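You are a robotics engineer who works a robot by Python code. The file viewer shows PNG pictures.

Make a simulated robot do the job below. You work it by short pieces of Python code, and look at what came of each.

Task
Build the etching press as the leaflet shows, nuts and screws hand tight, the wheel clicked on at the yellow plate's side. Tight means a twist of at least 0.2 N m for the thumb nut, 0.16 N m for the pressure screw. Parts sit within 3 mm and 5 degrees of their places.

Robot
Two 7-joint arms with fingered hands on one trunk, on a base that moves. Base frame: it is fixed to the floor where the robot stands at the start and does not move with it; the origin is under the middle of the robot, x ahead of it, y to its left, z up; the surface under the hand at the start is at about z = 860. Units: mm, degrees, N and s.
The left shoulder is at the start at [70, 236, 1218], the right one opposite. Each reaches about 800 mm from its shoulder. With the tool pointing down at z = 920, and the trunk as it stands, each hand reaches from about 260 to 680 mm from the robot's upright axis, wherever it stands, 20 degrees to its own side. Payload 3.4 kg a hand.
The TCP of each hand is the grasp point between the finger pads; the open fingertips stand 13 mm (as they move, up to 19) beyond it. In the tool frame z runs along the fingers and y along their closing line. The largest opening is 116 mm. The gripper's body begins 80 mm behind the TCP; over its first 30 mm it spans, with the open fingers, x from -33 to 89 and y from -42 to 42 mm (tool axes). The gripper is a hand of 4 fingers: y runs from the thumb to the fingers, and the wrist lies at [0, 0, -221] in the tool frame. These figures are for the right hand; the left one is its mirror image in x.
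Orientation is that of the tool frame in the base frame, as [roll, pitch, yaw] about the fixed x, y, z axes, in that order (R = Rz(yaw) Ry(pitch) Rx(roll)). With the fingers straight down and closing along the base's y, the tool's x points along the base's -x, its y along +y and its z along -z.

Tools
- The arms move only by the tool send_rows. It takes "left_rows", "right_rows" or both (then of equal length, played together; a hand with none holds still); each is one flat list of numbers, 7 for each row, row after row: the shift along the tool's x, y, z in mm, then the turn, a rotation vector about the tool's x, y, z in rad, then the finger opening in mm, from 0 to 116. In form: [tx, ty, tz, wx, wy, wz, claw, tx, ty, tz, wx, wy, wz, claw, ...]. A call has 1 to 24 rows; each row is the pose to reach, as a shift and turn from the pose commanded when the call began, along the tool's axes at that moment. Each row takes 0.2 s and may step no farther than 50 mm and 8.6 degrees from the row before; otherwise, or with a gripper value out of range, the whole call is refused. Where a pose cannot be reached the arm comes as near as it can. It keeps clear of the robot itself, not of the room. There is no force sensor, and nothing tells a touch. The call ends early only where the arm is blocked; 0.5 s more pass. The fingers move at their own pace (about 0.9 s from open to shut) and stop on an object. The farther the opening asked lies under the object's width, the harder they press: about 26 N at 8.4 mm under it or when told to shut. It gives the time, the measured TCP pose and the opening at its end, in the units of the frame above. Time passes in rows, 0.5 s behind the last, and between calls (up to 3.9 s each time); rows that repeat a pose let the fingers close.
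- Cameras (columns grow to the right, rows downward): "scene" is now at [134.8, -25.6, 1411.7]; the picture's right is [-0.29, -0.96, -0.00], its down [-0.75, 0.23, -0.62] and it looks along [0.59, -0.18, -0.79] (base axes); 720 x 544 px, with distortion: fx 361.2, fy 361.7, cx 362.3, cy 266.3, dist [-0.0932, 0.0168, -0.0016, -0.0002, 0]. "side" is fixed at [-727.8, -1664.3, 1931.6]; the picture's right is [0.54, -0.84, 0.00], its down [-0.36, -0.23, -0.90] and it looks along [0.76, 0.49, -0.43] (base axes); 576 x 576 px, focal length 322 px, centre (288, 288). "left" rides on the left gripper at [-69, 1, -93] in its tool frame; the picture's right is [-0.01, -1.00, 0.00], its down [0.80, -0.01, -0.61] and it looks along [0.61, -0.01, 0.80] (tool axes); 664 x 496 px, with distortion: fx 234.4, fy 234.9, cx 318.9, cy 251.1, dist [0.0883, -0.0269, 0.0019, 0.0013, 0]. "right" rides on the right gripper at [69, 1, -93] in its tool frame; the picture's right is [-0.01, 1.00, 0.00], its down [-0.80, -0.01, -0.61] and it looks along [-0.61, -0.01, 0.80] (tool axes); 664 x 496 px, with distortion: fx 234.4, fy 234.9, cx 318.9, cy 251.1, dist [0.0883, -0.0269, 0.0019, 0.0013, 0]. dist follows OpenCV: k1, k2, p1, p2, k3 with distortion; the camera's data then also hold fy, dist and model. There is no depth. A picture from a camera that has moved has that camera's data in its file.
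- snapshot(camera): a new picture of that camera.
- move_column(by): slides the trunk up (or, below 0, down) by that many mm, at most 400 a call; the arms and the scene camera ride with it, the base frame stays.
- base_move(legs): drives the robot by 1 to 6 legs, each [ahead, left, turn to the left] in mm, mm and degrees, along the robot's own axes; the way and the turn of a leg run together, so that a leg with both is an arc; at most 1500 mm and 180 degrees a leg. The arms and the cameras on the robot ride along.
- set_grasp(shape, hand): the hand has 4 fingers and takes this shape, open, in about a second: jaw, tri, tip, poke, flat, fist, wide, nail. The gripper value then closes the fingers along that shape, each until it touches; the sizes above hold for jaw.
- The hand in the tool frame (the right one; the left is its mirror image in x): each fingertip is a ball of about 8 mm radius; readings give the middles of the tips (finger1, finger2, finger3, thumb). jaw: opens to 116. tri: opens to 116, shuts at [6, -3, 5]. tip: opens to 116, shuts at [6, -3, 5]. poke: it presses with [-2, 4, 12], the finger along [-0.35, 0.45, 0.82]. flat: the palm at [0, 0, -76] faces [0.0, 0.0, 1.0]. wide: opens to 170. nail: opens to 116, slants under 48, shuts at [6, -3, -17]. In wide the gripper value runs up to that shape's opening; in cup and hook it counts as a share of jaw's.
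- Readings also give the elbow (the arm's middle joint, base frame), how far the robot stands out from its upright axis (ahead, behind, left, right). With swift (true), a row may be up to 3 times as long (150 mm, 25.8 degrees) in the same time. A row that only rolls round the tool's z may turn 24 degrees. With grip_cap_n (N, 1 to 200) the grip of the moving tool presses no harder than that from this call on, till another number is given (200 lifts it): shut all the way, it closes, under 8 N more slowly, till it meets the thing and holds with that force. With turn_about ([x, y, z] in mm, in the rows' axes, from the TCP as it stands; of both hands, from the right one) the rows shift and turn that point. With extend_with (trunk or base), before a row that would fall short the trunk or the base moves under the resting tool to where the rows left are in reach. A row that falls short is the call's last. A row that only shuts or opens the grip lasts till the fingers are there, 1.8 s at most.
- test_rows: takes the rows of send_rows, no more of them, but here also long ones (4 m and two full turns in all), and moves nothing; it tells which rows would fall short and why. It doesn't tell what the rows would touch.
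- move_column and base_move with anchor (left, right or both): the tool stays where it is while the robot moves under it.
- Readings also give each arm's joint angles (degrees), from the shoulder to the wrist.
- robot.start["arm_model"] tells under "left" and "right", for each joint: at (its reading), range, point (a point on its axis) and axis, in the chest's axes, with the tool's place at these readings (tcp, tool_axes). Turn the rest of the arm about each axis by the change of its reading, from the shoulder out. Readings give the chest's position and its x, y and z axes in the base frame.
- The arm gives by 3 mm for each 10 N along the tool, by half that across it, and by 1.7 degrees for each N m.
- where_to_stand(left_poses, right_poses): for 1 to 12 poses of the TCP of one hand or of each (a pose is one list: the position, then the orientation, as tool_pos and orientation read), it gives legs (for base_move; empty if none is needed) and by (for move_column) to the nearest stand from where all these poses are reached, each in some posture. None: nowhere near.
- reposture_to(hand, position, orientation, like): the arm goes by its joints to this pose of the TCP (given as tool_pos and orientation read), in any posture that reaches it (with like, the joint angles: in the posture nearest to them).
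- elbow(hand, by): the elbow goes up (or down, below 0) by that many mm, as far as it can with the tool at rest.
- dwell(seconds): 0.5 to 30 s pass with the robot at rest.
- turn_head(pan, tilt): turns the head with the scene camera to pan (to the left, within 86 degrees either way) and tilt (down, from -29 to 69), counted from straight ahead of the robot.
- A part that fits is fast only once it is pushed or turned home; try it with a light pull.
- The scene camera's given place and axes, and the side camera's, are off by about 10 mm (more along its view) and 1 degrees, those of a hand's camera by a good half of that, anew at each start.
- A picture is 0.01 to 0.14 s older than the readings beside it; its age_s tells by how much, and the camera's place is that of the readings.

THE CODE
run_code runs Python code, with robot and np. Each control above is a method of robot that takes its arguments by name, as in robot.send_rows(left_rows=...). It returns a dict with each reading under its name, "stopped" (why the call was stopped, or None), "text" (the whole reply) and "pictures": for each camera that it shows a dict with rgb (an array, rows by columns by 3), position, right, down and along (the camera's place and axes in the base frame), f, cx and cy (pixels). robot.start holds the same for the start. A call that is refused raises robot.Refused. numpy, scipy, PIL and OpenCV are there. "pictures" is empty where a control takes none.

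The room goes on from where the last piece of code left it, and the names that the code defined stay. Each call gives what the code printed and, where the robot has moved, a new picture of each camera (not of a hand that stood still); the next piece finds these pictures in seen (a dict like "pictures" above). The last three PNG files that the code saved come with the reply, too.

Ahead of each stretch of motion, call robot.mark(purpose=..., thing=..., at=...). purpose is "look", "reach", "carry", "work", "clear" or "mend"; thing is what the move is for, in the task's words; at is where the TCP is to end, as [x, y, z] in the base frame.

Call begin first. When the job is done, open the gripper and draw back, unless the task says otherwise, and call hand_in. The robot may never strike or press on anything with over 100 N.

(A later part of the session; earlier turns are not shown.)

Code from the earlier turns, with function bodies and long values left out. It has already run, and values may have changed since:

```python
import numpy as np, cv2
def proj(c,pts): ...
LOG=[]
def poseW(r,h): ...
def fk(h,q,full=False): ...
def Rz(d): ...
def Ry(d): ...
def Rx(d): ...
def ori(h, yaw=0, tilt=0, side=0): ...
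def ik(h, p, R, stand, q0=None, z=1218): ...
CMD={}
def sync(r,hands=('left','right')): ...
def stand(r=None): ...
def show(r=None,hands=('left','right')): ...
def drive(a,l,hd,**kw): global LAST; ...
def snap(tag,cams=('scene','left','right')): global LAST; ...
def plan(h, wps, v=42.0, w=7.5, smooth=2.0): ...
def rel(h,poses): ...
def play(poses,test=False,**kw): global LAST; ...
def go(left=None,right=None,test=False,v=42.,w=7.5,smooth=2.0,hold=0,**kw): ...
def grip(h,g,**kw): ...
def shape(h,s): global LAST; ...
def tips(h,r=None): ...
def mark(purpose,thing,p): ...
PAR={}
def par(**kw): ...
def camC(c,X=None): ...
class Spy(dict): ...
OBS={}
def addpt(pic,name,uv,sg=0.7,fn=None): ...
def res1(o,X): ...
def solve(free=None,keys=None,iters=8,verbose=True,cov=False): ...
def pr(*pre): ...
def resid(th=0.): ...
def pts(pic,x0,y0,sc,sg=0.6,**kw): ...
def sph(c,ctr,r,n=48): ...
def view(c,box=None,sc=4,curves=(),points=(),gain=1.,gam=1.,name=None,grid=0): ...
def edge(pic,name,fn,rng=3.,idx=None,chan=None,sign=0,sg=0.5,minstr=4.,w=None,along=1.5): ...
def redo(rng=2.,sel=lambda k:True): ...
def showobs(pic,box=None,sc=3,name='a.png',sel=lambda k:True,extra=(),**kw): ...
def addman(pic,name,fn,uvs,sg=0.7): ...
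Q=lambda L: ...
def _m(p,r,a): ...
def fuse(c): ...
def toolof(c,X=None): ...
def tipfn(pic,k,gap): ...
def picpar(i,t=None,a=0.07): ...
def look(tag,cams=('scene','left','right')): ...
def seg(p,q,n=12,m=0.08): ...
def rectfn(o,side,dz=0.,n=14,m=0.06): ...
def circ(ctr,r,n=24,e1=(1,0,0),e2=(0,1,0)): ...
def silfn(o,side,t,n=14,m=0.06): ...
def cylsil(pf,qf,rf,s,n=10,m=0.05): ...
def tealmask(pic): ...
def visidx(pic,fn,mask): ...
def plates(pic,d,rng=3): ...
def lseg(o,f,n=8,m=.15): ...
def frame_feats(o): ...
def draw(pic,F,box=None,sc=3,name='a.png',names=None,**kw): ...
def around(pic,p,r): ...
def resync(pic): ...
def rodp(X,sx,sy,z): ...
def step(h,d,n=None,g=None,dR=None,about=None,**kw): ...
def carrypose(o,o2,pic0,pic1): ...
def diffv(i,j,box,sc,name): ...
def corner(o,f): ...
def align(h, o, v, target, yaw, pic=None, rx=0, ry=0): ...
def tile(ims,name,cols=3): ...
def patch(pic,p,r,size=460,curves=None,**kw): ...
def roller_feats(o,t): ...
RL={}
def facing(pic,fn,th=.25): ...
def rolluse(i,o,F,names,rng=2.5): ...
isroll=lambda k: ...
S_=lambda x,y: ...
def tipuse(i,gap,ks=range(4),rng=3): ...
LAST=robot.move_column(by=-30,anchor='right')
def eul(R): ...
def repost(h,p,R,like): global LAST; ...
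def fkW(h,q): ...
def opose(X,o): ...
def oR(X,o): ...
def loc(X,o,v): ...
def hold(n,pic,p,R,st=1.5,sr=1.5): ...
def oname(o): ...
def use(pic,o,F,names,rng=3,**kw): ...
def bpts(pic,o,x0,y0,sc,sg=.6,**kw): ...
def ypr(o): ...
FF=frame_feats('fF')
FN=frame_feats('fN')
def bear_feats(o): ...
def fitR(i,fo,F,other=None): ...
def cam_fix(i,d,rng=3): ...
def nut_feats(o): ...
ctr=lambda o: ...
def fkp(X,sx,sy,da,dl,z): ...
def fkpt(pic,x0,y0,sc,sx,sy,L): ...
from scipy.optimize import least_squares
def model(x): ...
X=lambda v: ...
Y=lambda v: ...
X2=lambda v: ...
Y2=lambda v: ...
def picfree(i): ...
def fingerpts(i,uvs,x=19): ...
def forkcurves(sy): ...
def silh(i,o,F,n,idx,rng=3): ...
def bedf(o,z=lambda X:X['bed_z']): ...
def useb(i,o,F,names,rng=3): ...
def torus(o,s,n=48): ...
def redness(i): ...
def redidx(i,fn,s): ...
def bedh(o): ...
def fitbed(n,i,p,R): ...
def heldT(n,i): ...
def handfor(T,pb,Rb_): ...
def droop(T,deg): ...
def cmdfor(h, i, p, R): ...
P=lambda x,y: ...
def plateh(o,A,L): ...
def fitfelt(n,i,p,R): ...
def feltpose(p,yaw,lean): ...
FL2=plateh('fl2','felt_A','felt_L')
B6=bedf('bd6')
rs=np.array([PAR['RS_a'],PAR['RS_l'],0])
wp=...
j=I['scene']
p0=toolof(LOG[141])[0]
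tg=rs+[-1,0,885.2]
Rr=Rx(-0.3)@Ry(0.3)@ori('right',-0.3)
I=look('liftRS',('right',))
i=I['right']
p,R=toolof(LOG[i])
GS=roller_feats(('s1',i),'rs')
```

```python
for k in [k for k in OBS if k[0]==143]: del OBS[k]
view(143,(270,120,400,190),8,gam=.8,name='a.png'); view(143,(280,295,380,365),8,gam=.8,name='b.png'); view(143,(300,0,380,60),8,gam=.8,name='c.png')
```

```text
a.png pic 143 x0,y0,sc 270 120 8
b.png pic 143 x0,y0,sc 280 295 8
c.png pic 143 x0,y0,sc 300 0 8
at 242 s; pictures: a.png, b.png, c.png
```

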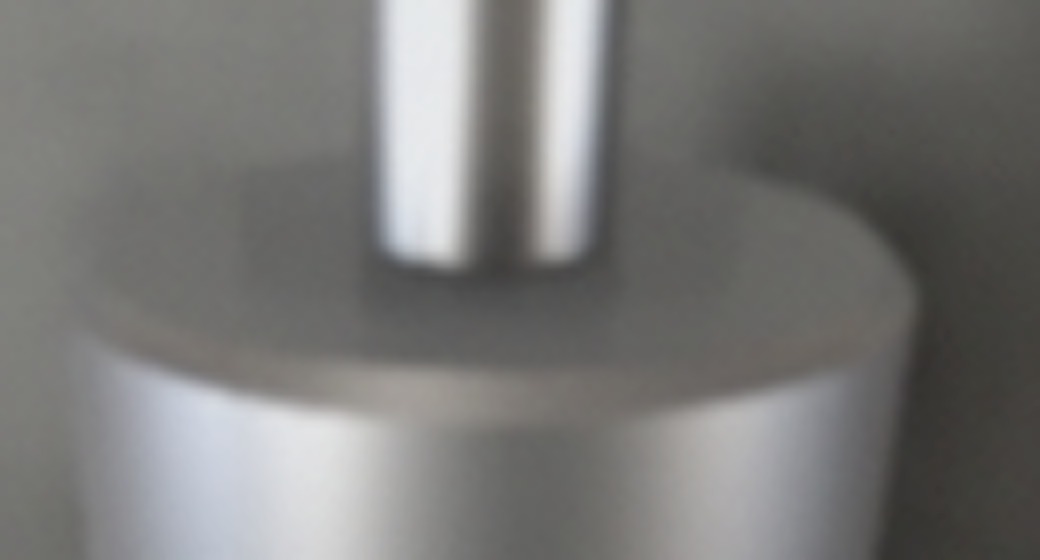

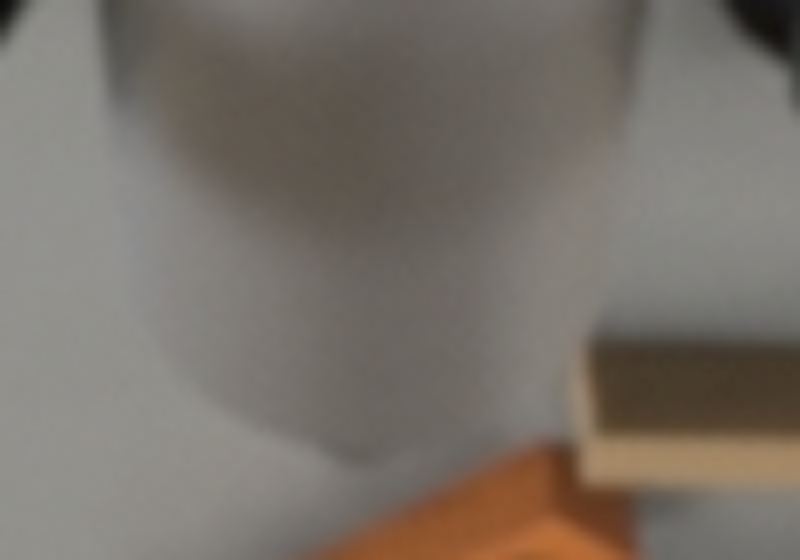

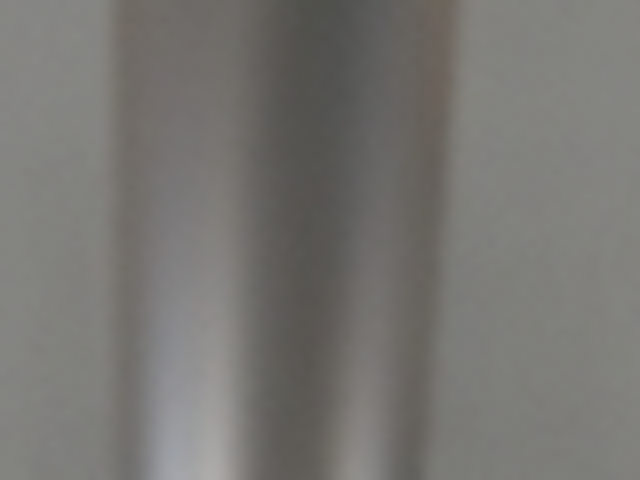

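```python
c=camC(LOG[143]); p,R=toolof(LOG[143])
def cyl_x_at(c,o,R_,x0,x1,r,v):
    # silhouette columns of a cylinder at picture row v
    th=np.linspace(0,2*np.pi,181); P=np.array([o+R_@np.array([xx,r*np.cos(t),r*np.sin(t)]) for xx in np.linspace(x0,x1,2) for t in th]).reshape(2,-1,3)
    us=[]
    ts=np.linspace(0,1,40)[:,None,None]; Q=P[0]+(P[1]-P[0])*ts; uv=proj(c,Q.reshape(-1,3)).reshape(40,-1,2)
    for j in range(uv.shape[1]):
        vv=uv[:,j,1]; ok=uv[:,j,0]>-5e3
        o_=np.argsort(vv[ok])
        if vv[ok].min()<v<vv[ok].max(): us.append(np.interp(v,vv[ok][o_],uv[ok,j,0][o_]))
    return [min(us),max(us)]
def model(x):
    a,l,z,yaw,ry=x; R_=Rz(yaw)@Ry(ry); o=np.array([a,l,z])
    C=lambda xx,r:proj(c,np.array([o+R_@np.array([xx,r*np.cos(t),r*np.sin(t)]) for t in np.linspace(0,2*np.pi,361)]))
    e=C(-51.6,20); f=C(-53,18.6); ft=C(79.5,6); sb=C(-53,6)
    return np.array([e[:,0].min(),e[:,0].max(),e[:,1].max(),f[:,1].max(),ft[:,1].max()]+cyl_x_at(c,o,R_,-110,-53,6,5)+cyl_x_at(c,o,R_,-110,-53,6,55)+cyl_x_at(c,o,R_,-50,52,20,300))
U=lambda v,o:(v+.5)/8-.5+o
ob=np.array([U(68,270),U(918,270),U(425,120),U(368,120),U(466,295),U(110,300),U(458,300),U(115,300),U(432,300),U(103,280),U(641,280)])
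r=least_squares(lambda x:model(x)-ob,[538,-267,914,-.3,0],diff_step=None,x_scale=1,jac='3-point'); print(r.x.round(2),r.fun.round(1),p)
hold('s2',143,r.x[:3],Rz(r.x[3])@Ry(r.x[4]),1,1); TS=heldT('s2',143); print(TS[0])
```

```text
[ 538.33 -267.82  915.47   -0.54   -0.08] [-0.3 -0.5 -0.6  0.6 -0.1  0.1  0.4 -0.1 -0.1 -0.1  0.6] [ 537.97 -268.    907.53]
[-0.34  0.17 -7.94]
at 242 s; pictures: none, as the robot has not moved
```

```python
def rpose(p,yaw=-.45,i=143): return cmdfor('right',i,*handfor(TS,p,Rz(yaw)))
wp=[rpose(q)+(0,v) for q,v in [((543,-250,1000),32),((549.3,-120,1046),32),((549.3,-18,1046),32),((549.3,0.7,1025),28),((549.3,0.7,975),22)]]
go(right=wp); show(hands=('right',))
I=look('hoverRS',('right','scene')); i=I['right']
use(i,'fN',FN,'topNL topNR topFL topFR topIL topIR',3); plates(i,dict(yel='NR'))
solve(free=picfree(i)); p,R=toolof(LOG[i]); print(p,p+R@TS[0],[ (p+R@(TS[0]+TS[1]@np.array([x,0,0]))).round(2) for x in (-68,68)])
showobs(i,(60,0,620,370),2,'a.png',gam=.8)
tile([view(j,(270,100,400,370),3,gam=.8) for j in (143,i)],'b.png',2)
```

```text
right pos [547.9   1.3 969.1] z [-0. -0. -1.] y [ 0.01  1.   -0.  ] gap 31.0 | vs cmd [-0.1 -0.6  0.3] [ 0.2  -0.28 -0.09] q [96, 47, -97, 115, -88, 86, 158]
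t 247.0 stand [121.8 149.9   0.1] chest z 1192.5 stopped None
hoverRS {'right': 144, 'scene': 145}
rms px 1.602 n 6
[547.99   0.46 969.54] [548.36   0.63 977.48] [array([480.36,   1.32, 977.49]), array([616.36,  -0.05, 977.47])]
a.png pic 144 x0,y0,sc 60 0 2
at 247 s; pictures: scene, right, side, a.png, b.png
```

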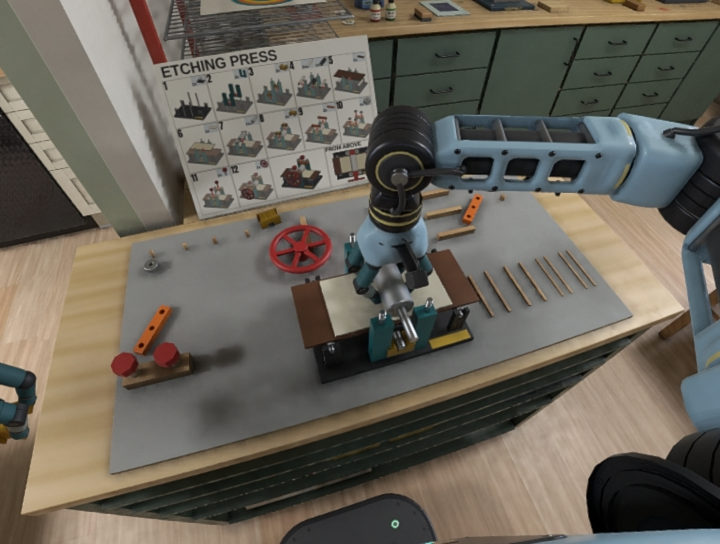

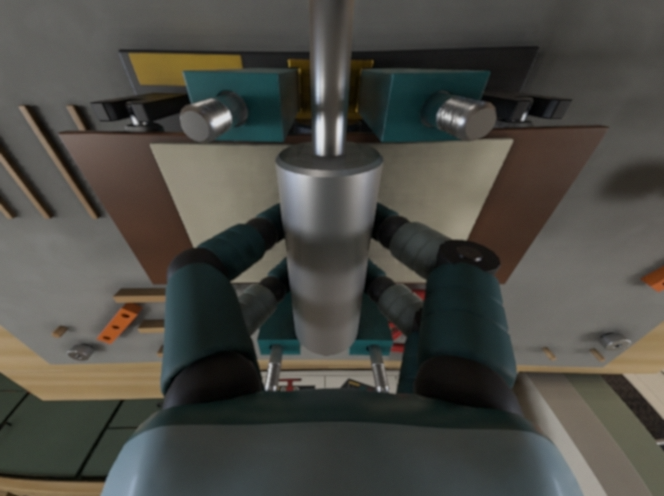

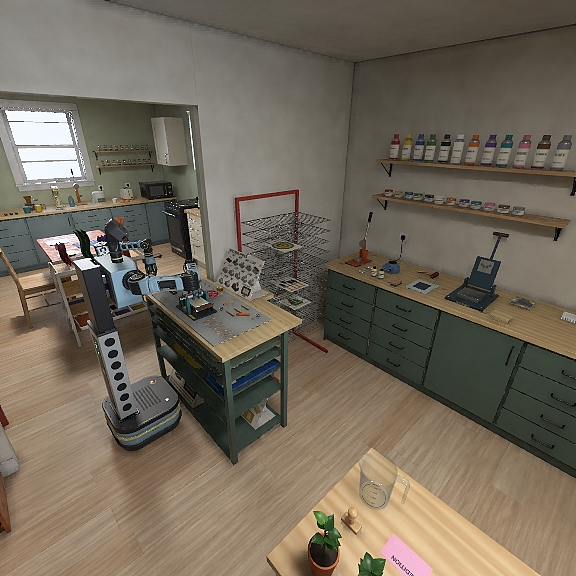

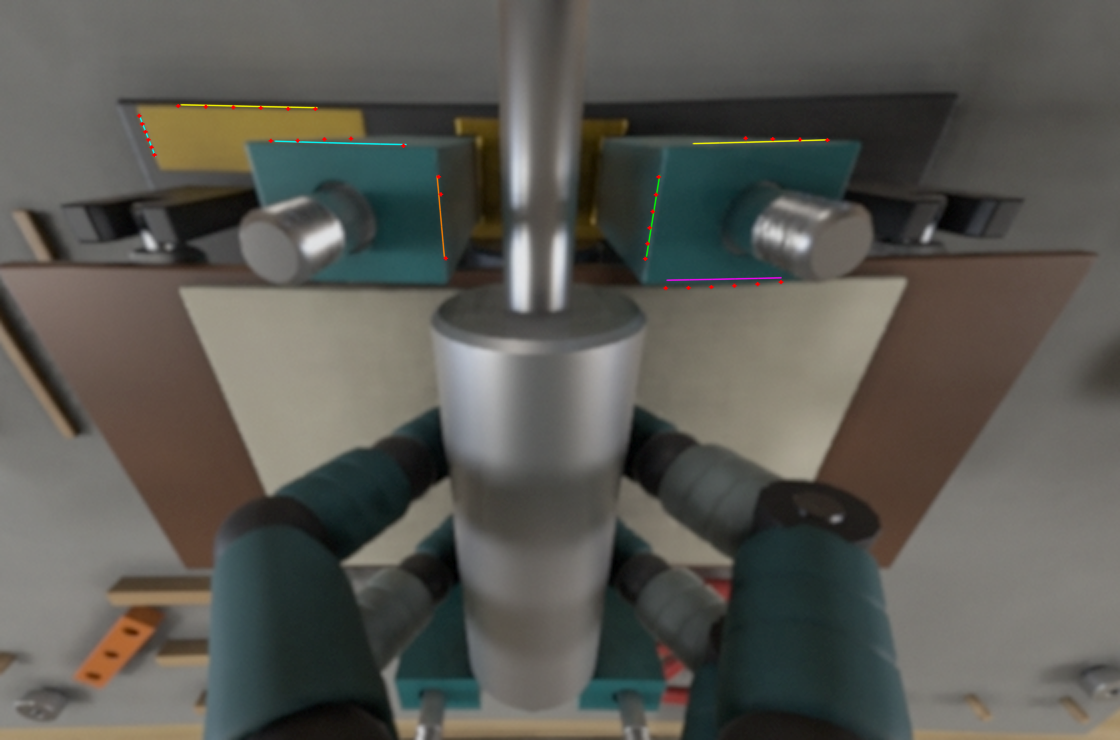

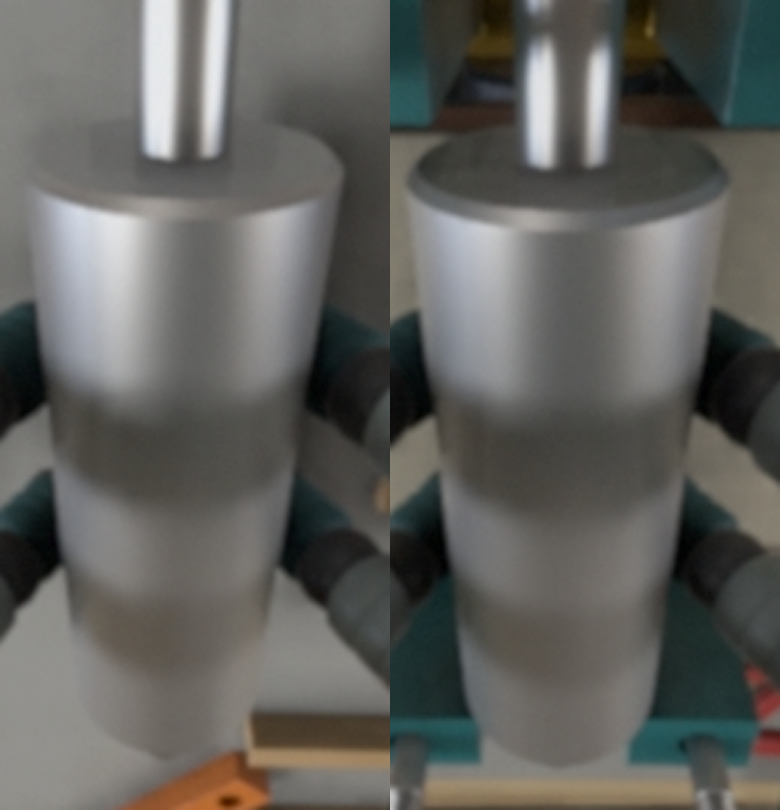

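```python
i=144
for k in [k for k in OBS if k[0]==i]: del OBS[k]
use(i,'fN',FN,'topIL topIR topOL topOR vIFL vIFR',2.5); use(i,'fF',FF,'topFL topFR topOL topOR',2.5); plates(i,dict(yel='NR',base='N'))
for it in range(2):
    useb(i,'fl2',FL2,'LR',2.5); useb(i,'bd6',B6,'NF',2.5)
    edge(i,'bd6.R',B6['R'],2.5,idx=[0,1,2,3,4,5,18,19,20,21,22,23],minstr=3); edge(i,'fl2.N',FL2['N'],2,idx=[0,1,2,26,27,28,29],minstr=3)
    solve(free=lambda k:k.startswith(('p144_','p139_','fl2_','bd6_')),verbose=it)
pr('fl2');pr('bd6'); print(toolof(LOG[i])[0])
showobs(i,(40,20,620,370),2,'a.png',gam=.8,extra=forkcurves(1)+forkcurves(-1))
view(i,(270,120,400,190),8,gam=.8,name='b.png'); view(i,(280,295,380,365),8,gam=.8,name='c.png')
```

```text
rms px 0.716 n 20
fl2 a=549.87(0.10) l=1.39(0.14) z=942.45(0.15) yaw=0.17(0.09)
bd6 a=550.75(0.17) l=1.35(0.19) z=937.88(0.16) yaw=-89.52(0.09)
[547.63   0.67 969.06]
a.png pic 144 x0,y0,sc 40 20 2
b.png pic 144 x0,y0,sc 270 120 8
c.png pic 144 x0,y0,sc 280 295 8
at 247 s; pictures: a.png, b.png, c.png
```

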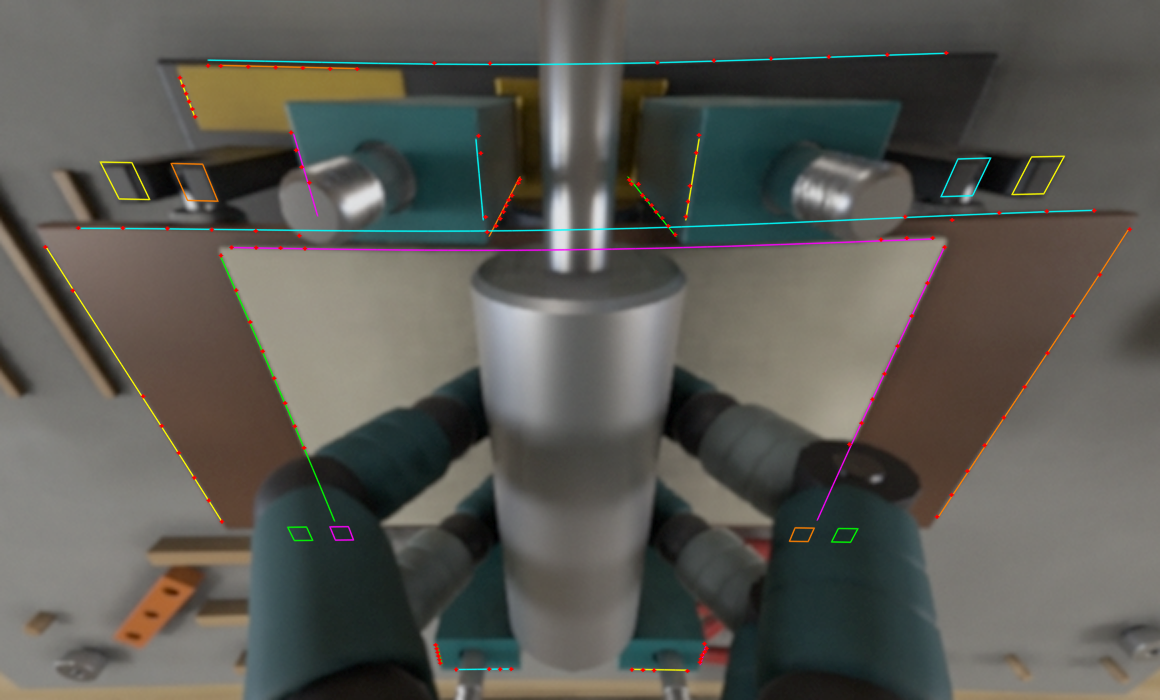

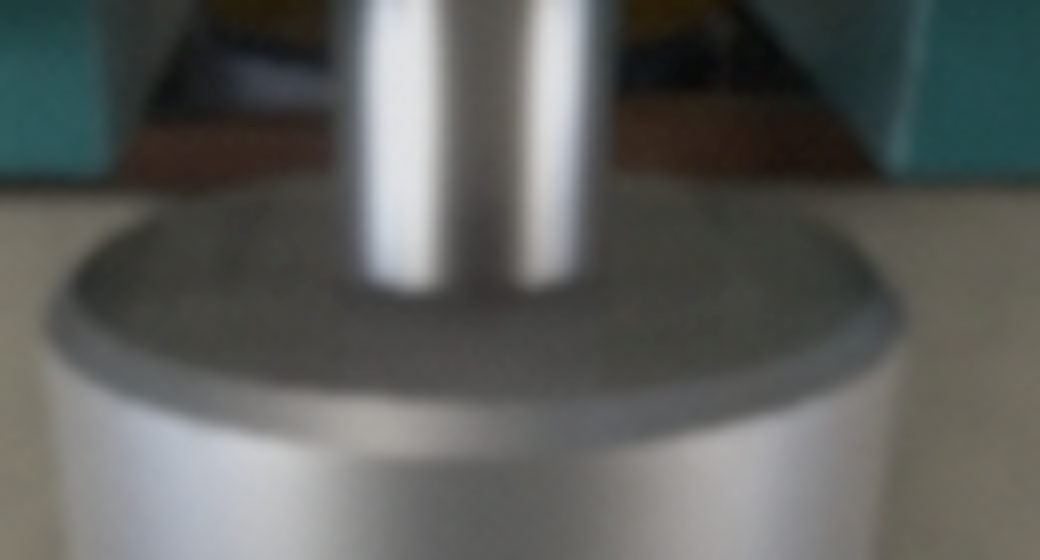

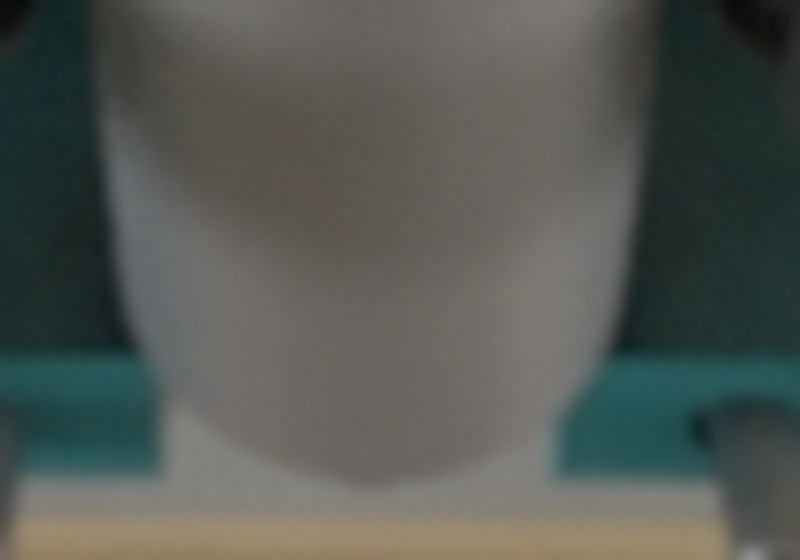

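```python
c=camC(LOG[144]); p,R=toolof(LOG[144])
def model(x):
    a,l,z,yaw,ry=x; R_=Rz(yaw)@Ry(ry); o=np.array([a,l,z])
    C=lambda xx,r:proj(c,np.array([o+R_@np.array([xx,r*np.cos(t),r*np.sin(t)]) for t in np.linspace(0,2*np.pi,361)]))
    e=C(-51.6,20); f=C(-53,18.6); ft=C(51.6,20)
    return np.array([e[:,0].min(),e[:,0].max(),e[:,1].max(),f[:,1].max(),ft[:,1].max()]+cyl_x_at(c,o,R_,-50,52,20,295+200/8))
ob=np.array([U(44,270),U(908,270),U(458,120),U(398,120),U(484,295),U(110,280),U(641,280)])
r=least_squares(lambda x:model(x)-ob,[548,0.6,979,-.3,0],jac='3-point'); print(r.x.round(2),r.fun.round(1),p)
hold('s3',144,r.x[:3],Rz(r.x[3])@Ry(r.x[4]),1,1); TS=heldT('s3',144); print(TS[0])
ph,Rh=handfor(TS,(549.3,0.7,966),Rz(-.45)); print(ph,Rh[:,2]); print(tips('right')[:,2]-poseW(LAST,'right')[0][2])
```

```text
[548.39   0.7  979.93   0.14  -0.33] [-0.1  0.1 -0.7  0.7  0.2  0.5 -0.5] [547.63   0.67 969.06]
[ -0.72   0.   -10.87]
[548.48   0.68 955.13] [-0.01 -0.   -1.  ]
[-4.7  -4.27 -2.8  -2.53]
at 247 s; pictures: none, as the robot has not moved
```

```python
ph[2]=955.9; pc,Rc=cmdfor('right',144,ph,Rh)
go(right=[(pc,Rc,0,5)]); show(hands=('right',)); print(tips('right').round(1))
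mark('clear','top roller',[549,0,1000])
play({'right':[(pc,Rc,34),(pc,Rc,34),(pc,Rc,52)]}); show(hands=('right',)); print(tips('right').round(1))
I=look('relRS',('right','scene')); i=I['right']
view(i,(250,60,420,370),3.5,gam=.8,name='a.png')
```

```text
right pos [548.7   0.9 956.1] z [-0.01  0.   -1.  ] y [ 0.01  1.   -0.  ] gap 31.5 | vs cmd [-0.1 -1.1  0.4] [ 0.3  -0.02 -0.  ] q [94, 46, -97, 114, -89, 85, 158]
t 248.5 stand [121.8 149.9   0.1] chest z 1192.5 stopped None
[[529.4  21.1 951.6]
 [568.1  20.5 951.7]
 [567.7 -20.5 953.1]
 [531.  -19.9 953.7]]
right pos [548.3   1.1 956.5] z [-0.01 -0.   -1.  ] y [ 0.01  1.   -0.  ] gap 53.6 | vs cmd [-0.5 -0.9  0.8] [ 0.2  -0.12 -0.  ] q [94, 46, -97, 114, -89, 85, 158]
t 250.1 stand [121.8 149.9   0.1] chest z 1194.6 stopped None
[[529.5  35.1 951.9]
 [567.9  39.  951. ]
 [566.8 -34.6 951.9]
 [528.5 -32.8 952.2]]
relRS {'right': 146, 'scene': 147}
a.png pic 146 x0,y0,sc 250 60 3.5
at 250 s; pictures: scene, right, side, a.png
```

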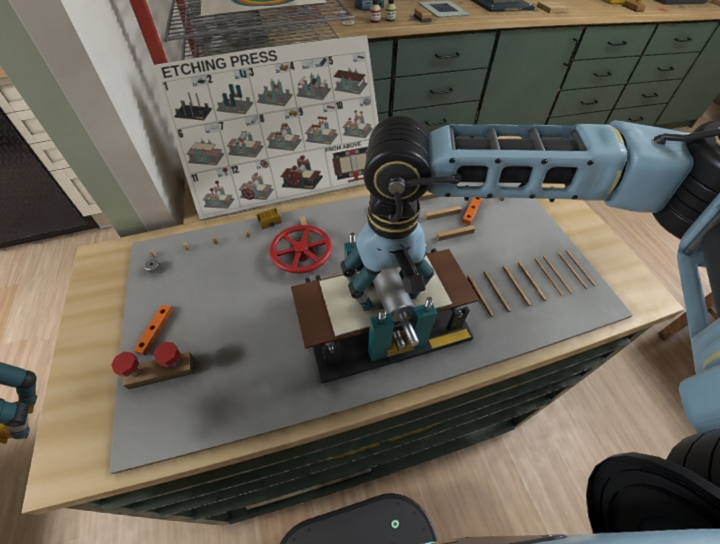

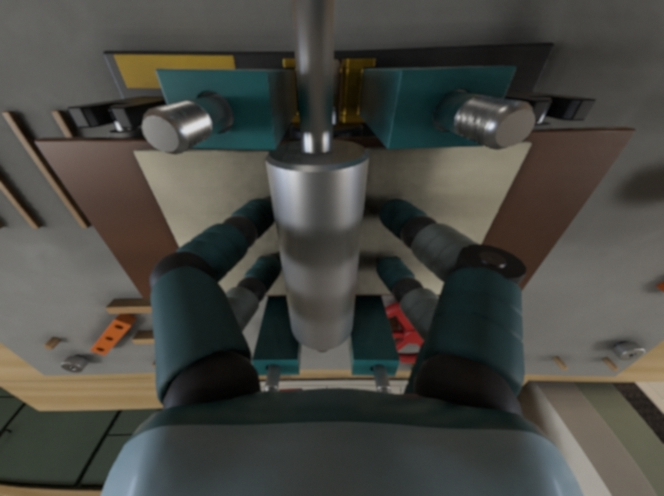

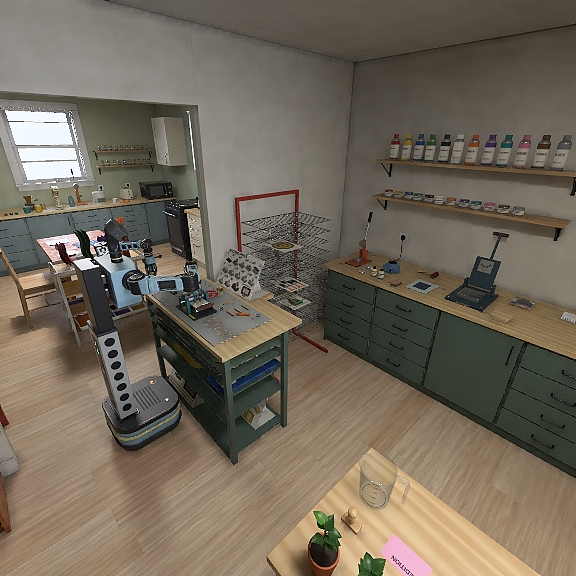

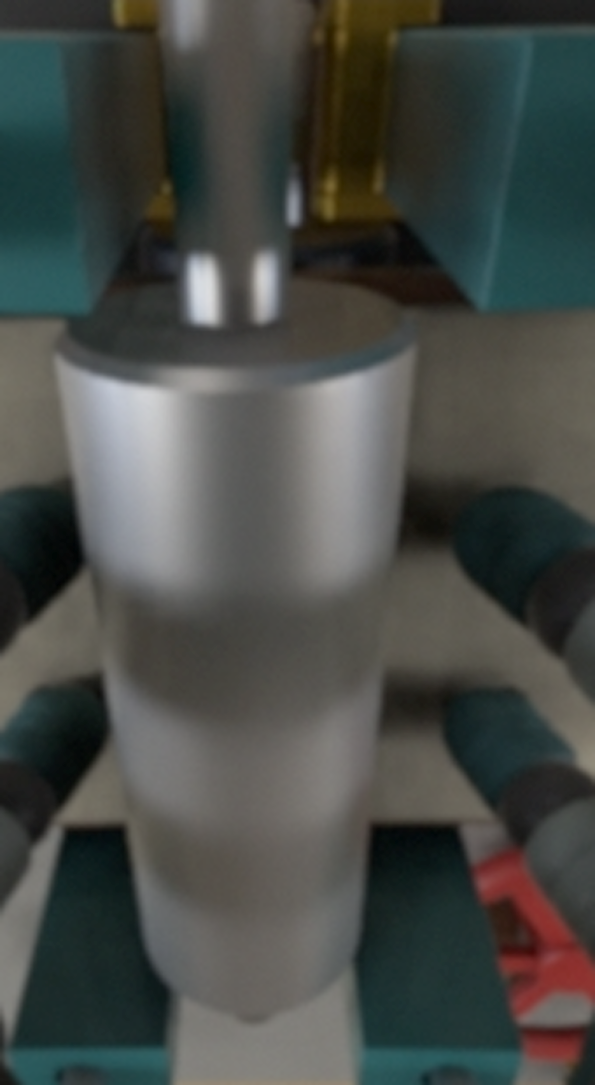

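```python
I=look('relRS2',('right',)); i=I['right']; print(LOG[i]['age_s'],LOG[146]['age_s'])
tile([view(j,(250,60,420,370),3.5,gam=.8) for j in (146,i)],'a.png',2)
r=robot.snapshot(camera='right'); print(r['text'][:300])
```

```text
relRS2 {'right': 148}
0.025 0.025
taken
at 250 s; pictures: a.png
```

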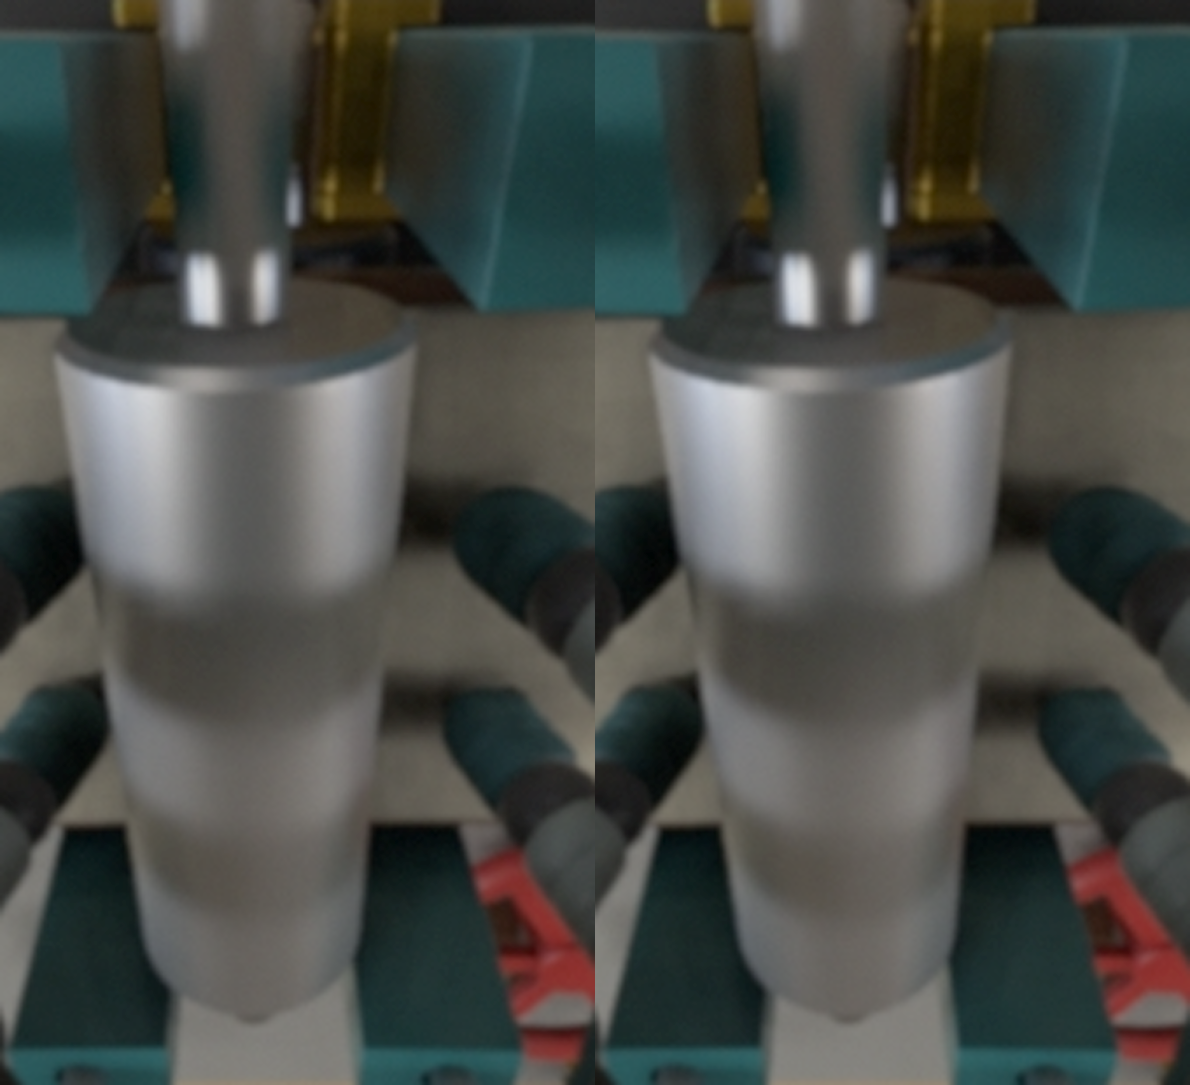

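```python
i=146
def fixpic(i,bed=True):
    use(i,'fN',FN,'topIL topIR topOL vIFL',2.5); use(i,'fF',FF,'topFL topFR topOL topOR',2.5); plates(i,dict(yel='NR',base='N'))
    solve(free=picfree(i))
fixpic(i)
par(fl3_a=(549.9,3),fl3_l=(1.4,5),fl3_z=(942.45,.3),fl3_yaw=(.17,1),bd7_a=(550.75,3),bd7_l=(1.35,5),bd7_z=(937.9,.3),bd7_yaw=(-89.5,1)); FL3=plateh('fl3','felt_A','felt_L'); B7=bedf('bd7')
for it in range(2):
    useb(i,'fl3',FL3,'LR',2.5); useb(i,'bd7',B7,'NF',2.5)
    edge(i,'bd7.R',B7['R'],2.5,idx=[0,1,2,3,20,21,22,23],minstr=3)
    solve(free=lambda k:k.startswith(('fl3_','bd7_')),verbose=it)
pr('fl3');pr('bd7'); print(toolof(LOG[i])[0])
view(i,(255,120,385,190),8,gam=.8,name='b.png'); view(i,(270,295,370,365),8,gam=.8,name='c.png'); showobs(i,(20,20,650,380),1.8,'a.png',gam=.8)
```

```text
rms px 1.059 n 6
rms px 0.249 n 8
fl3 a=549.90(3.00) l=1.89(0.20) z=942.49(0.13) yaw=0.10(0.38)
bd7 a=550.66(0.13) l=1.70(0.14) z=937.98(0.12) yaw=-89.56(0.06)
[548.22   1.05 956.49]
b.png pic 146 x0,y0,sc 255 120 8
c.png pic 146 x0,y0,sc 270 295 8
a.png pic 146 x0,y0,sc 20 20 1.8
at 250 s; pictures: b.png, c.png, a.png
```

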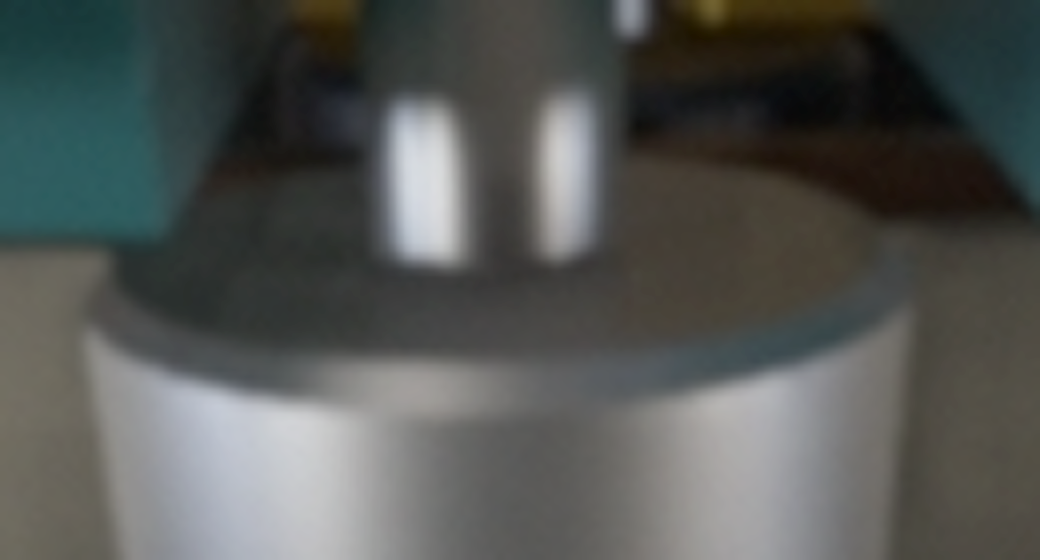

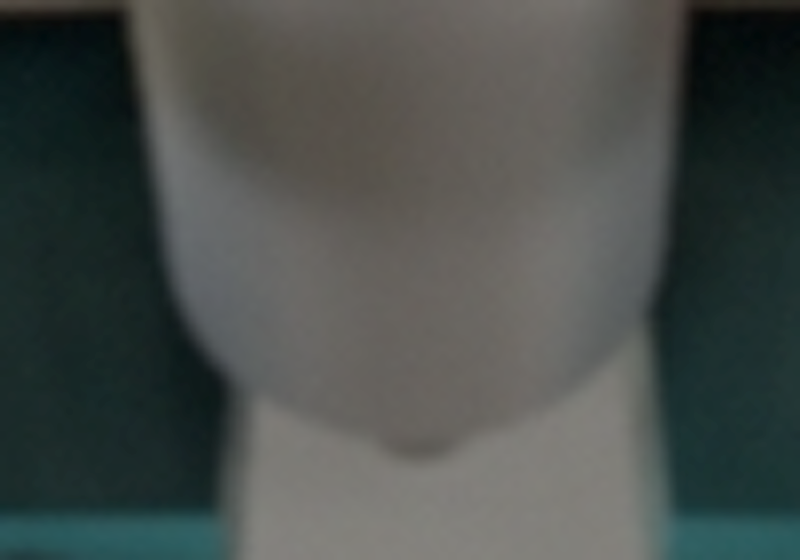

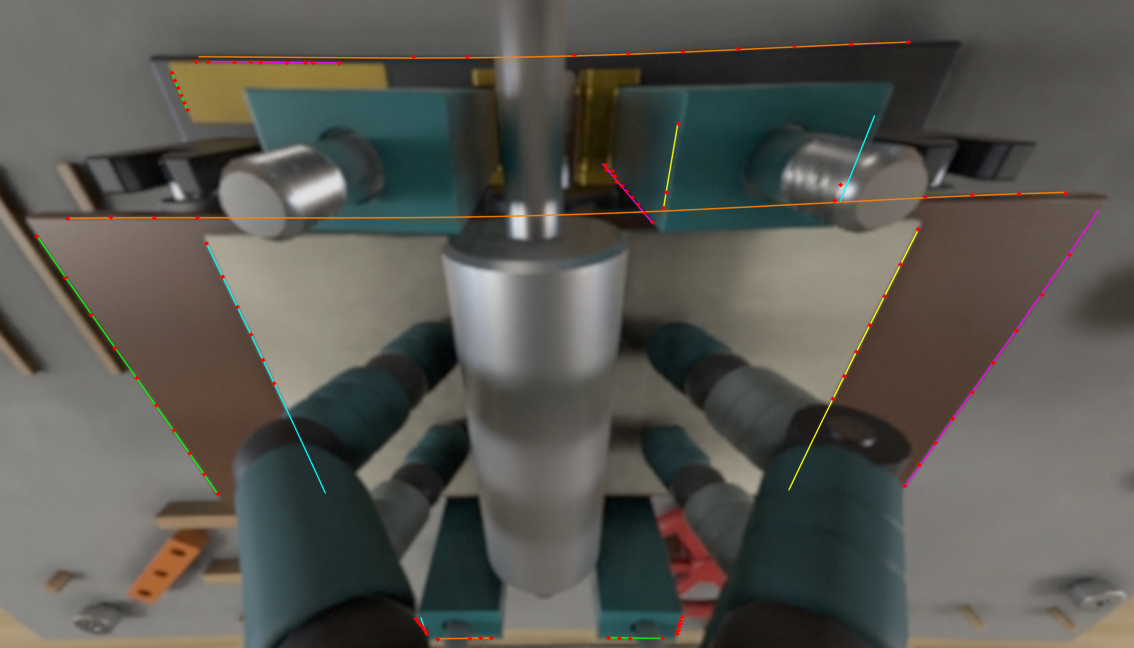

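```python
def fitRS(i,e0,e1,ey,fy,by,s0,s1,vrow,x0=(549,0,962.5,0,0)):
    c=camC(LOG[i])
    def model(x):
        a,l,z,yaw,ry=x; R_=Rz(yaw)@Ry(ry); o=np.array([a,l,z])
        C=lambda xx,r:proj(c,np.array([o+R_@np.array([xx,r*np.cos(t),r*np.sin(t)]) for t in np.linspace(0,2*np.pi,361)]))
        e=C(-51.6,20); f=C(-53,18.6); ft=C(51.6,20)
        return np.array([e[:,0].min(),e[:,0].max(),e[:,1].max(),f[:,1].max(),ft[:,1].max()]+cyl_x_at(c,o,R_,-50,52,20,vrow))
    ob=np.array([e0,e1,ey,fy,by,s0,s1])
    r=least_squares(lambda x:model(x)-ob,x0,jac='3-point'); print(r.x.round(2),r.fun.round(1)); return r.x
x=fitRS(146,U(82,255),U(914,255),U(420,120),U(358,120),U(445,295),U(158,270),U(670,270),295+200/8)
```

```text
[549.01  -2.7  963.98   0.47  -0.52] [-0.1  0.1 -1.   1.   0.1  0.4 -0.4]
at 250 s; pictures: none, as the robot has not moved
```

```python
mark('mend','top roller',[549,0.7,960.5])
p,R=toolof(LOG[146])
pc,Rc=cmdfor('right',146,np.array([548.7,-2.7,960.6]),ori('right',0.47))
play({'right':[((CMD['right'][0]+pc)/2,Rc,52),(pc,Rc,46),(pc,Rc,46),(pc,Rc,0)]}); show(hands=('right',)); print(tips('right').round(1))
R2=Rz(-0.92)@Rc; p2=pc+[0.3,3.4,0]
play({'right':[(pc+[0,0,1.8],Rc,0),(pc+[0,0,3],Rc,0),((pc+p2)/2+[0,0,3],Rz(-.46)@Rc,0),(p2+[0,0,3],R2,0),(p2+[0,0,2],R2,0)]}); show(hands=('right',))
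I=look('reRS',('right',)); i=I['right']; fixpic(i); print(toolof(LOG[i])[0])
view(i,(270,120,400,190),8,gam=.8,name='b.png'); view(i,(280,295,380,365),8,gam=.8,name='c.png')
```

```text
right pos [548.2  -3.1 958.2] z [-0. -0. -1.] y [-0.01  1.   -0.  ] gap 35.2 | vs cmd [-1.  -1.3 -1.6] [-0.02  0.19  0.18] q [94, 47, -97, 114, -89, 85, 156]
t 252.6 stand [121.8 149.9   0.1] chest z 1195.2 stopped None
[[528.7  19.4 954.5]
 [567.1  20.6 953.8]
 [567.6 -25.9 954.4]
 [528.8 -26.1 955.3]]
right pos [548.9   0.2 961.4] z [-0.01 -0.   -1.  ] y [ 0.  1. -0.] gap 35.2 | vs cmd [-0.7 -1.4 -0.4] [-0.01  0.29  0.2 ] q [95, 47, -97, 114, -88, 86, 157]
t 253.8 stand [121.8 149.9   0.1] chest z 1193.5 stopped None
reRS {'right': 149}
rms px 1.211 n 6
[549.59  -0.31 960.55]
b.png pic 149 x0,y0,sc 270 120 8
c.png pic 149 x0,y0,sc 280 295 8
at 254 s; pictures: scene, right, side, b.png, c.png
```

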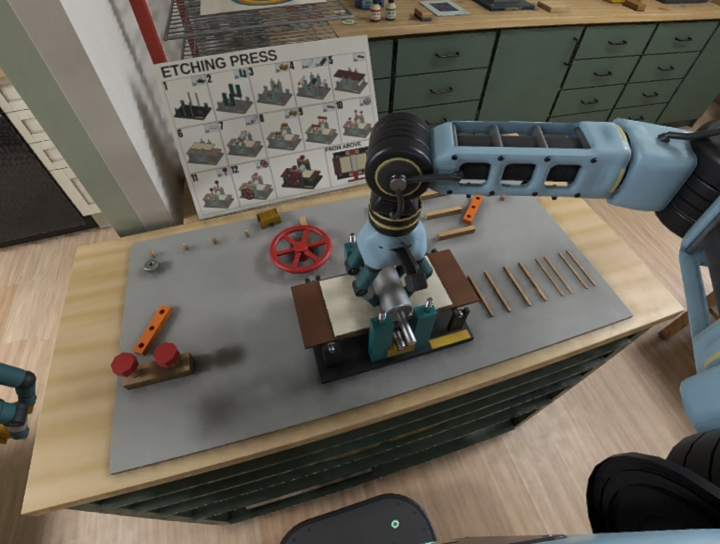

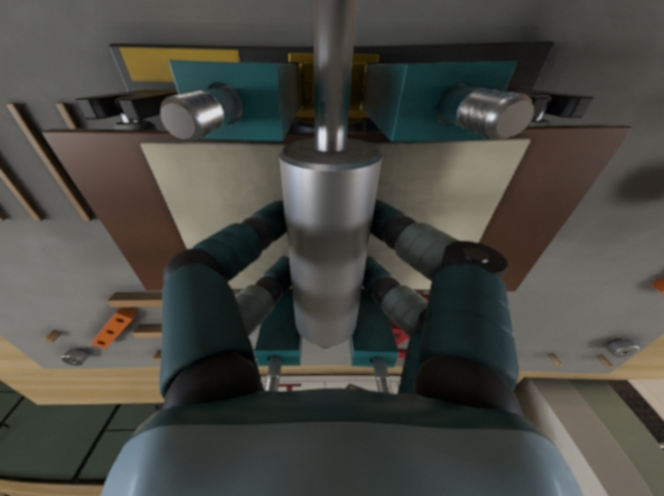

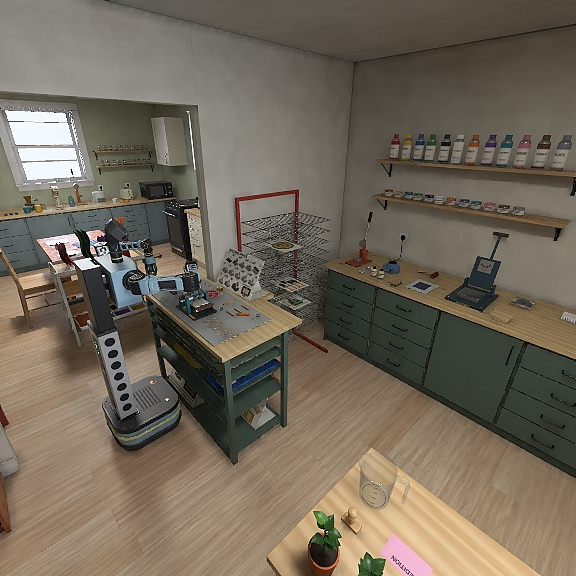

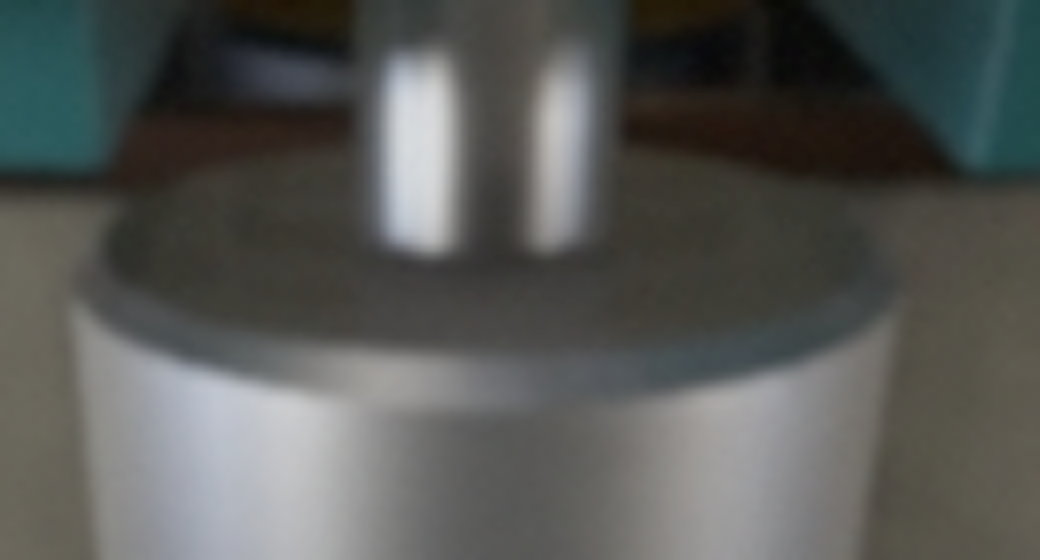

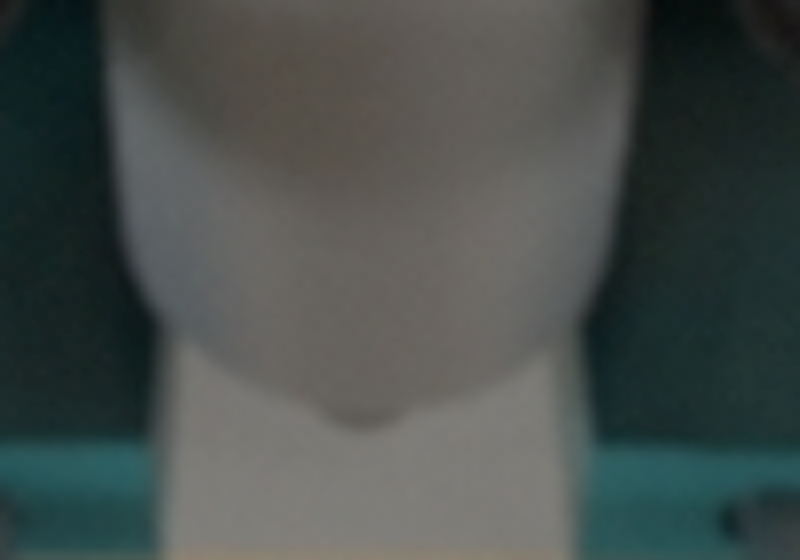

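```python
x=fitRS(149,U(70,270),U(902,270),U(410,120),U(350,120),U(415,295),U(115,280),U(623,280),295+200/8)
i=149
draw(i,{**{'N'+k:v for k,v in FN.items() if k[:4] in('topI','vIFL','vIFR','topO')},**{'F'+k:v for k,v in FF.items() if k[:4] in('topI','topO','topF','topN')}},(220,40,440,380),3.5,'a.png',gam=.7)
def bedcheck(i,tag):
    par(**{tag+'f_a':(549.9,3),tag+'f_l':(1.4,5),tag+'f_z':(942.45,.3),tag+'f_yaw':(.17,1),tag+'b_a':(550.75,3),tag+'b_l':(1.35,5),tag+'b_z':(937.9,.3),tag+'b_yaw':(-89.5,1)}); FL=plateh(tag+'f','felt_A','felt_L'); B=bedf(tag+'b')
    for it in range(2):
        useb(i,tag+'f',FL,'LR',3); useb(i,tag+'b',B,'NF',3); edge(i,tag+'b.R',B['R'],2.5,idx=[0,1,2,3,20,21,22,23],minstr=3)
        solve(free=lambda k:k.startswith((tag+'f_',tag+'b_')),verbose=it)
    pr(tag+'f');pr(tag+'b')
bedcheck(149,'k1')
```

```text
[549.96  -0.14 966.73  -0.27  -0.03] [-0.2  0.2 -0.9  0.8  0.3  0.8 -0.8]
a.png pic 149 x0,y0,sc 220 40 3.5
rms px 0.279 n 8
k1f a=549.90(3.00) l=1.59(0.16) z=942.43(0.14) yaw=0.05(0.32)
k1b a=550.63(0.13) l=1.40(0.14) z=937.90(0.12) yaw=-89.51(0.07)
at 254 s; pictures: a.png
```

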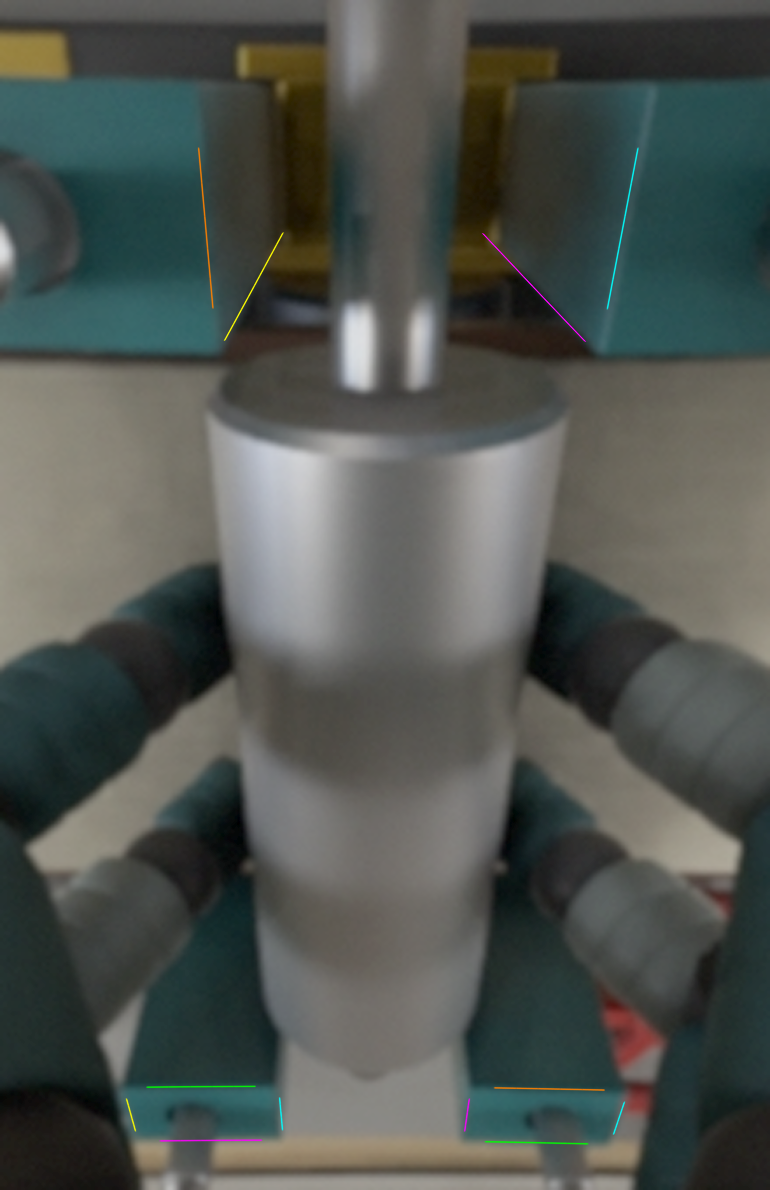

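```python
p,R,_=CMD['right']; R=Rz(-0.17)@R; p=p+[-0.6,0.85,0]
play({'right':[(p,R,0),(p+[0,0,-1.5],R,0),(p+[0,0,-3],R,0),(p+[0,0,-4.3],R,0)]}); show(hands=('right',))
p=CMD['right'][0]
mark('clear','top roller',[549,0,1000])
play({'right':[(p,R,38),(p,R,38),(p,R,50)]}); show(hands=('right',)); print(tips('right').round(1))
I=look('reRS2',('right',)); i=I['right']; fixpic(i); print(toolof(LOG[i])[0])
view(i,(270,120,400,190),8,gam=.8,name='b.png'); view(i,(280,295,380,365),8,gam=.8,name='c.png')
```

```text
right pos [549.1   1.4 958.6] z [ 0.   -0.01 -1.  ] y [ 0.01  1.   -0.01] gap 35.0 | vs cmd [ 0.1 -1.1  1.1] [-0.32 -0.21 -0.13] q [94, 46, -97, 114, -89, 85, 158]
t 254.8 stand [121.8 149.9   0.1] chest z 1193.1 stopped None
right pos [548.8   1.5 958.9] z [ 0.   -0.01 -1.  ] y [ 0.01  1.   -0.01] gap 51.3 | vs cmd [-0.1 -0.9  1.4] [-0.31 -0.11 -0.13] q [94, 46, -97, 114, -89, 85, 158]
t 256.7 stand [121.8 149.9   0.1] chest z 1194.4 stopped None
[[530.7  33.9 954.2]
 [568.5  34.5 954.9]
 [567.8 -31.5 955.3]
 [529.8 -32.2 954.8]]
reRS2 {'right': 150}
rms px 0.547 n 6
[548.36   1.14 958.18]
b.png pic 150 x0,y0,sc 270 120 8
c.png pic 150 x0,y0,sc 280 295 8
at 257 s; pictures: scene, right, side, b.png, c.png
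```

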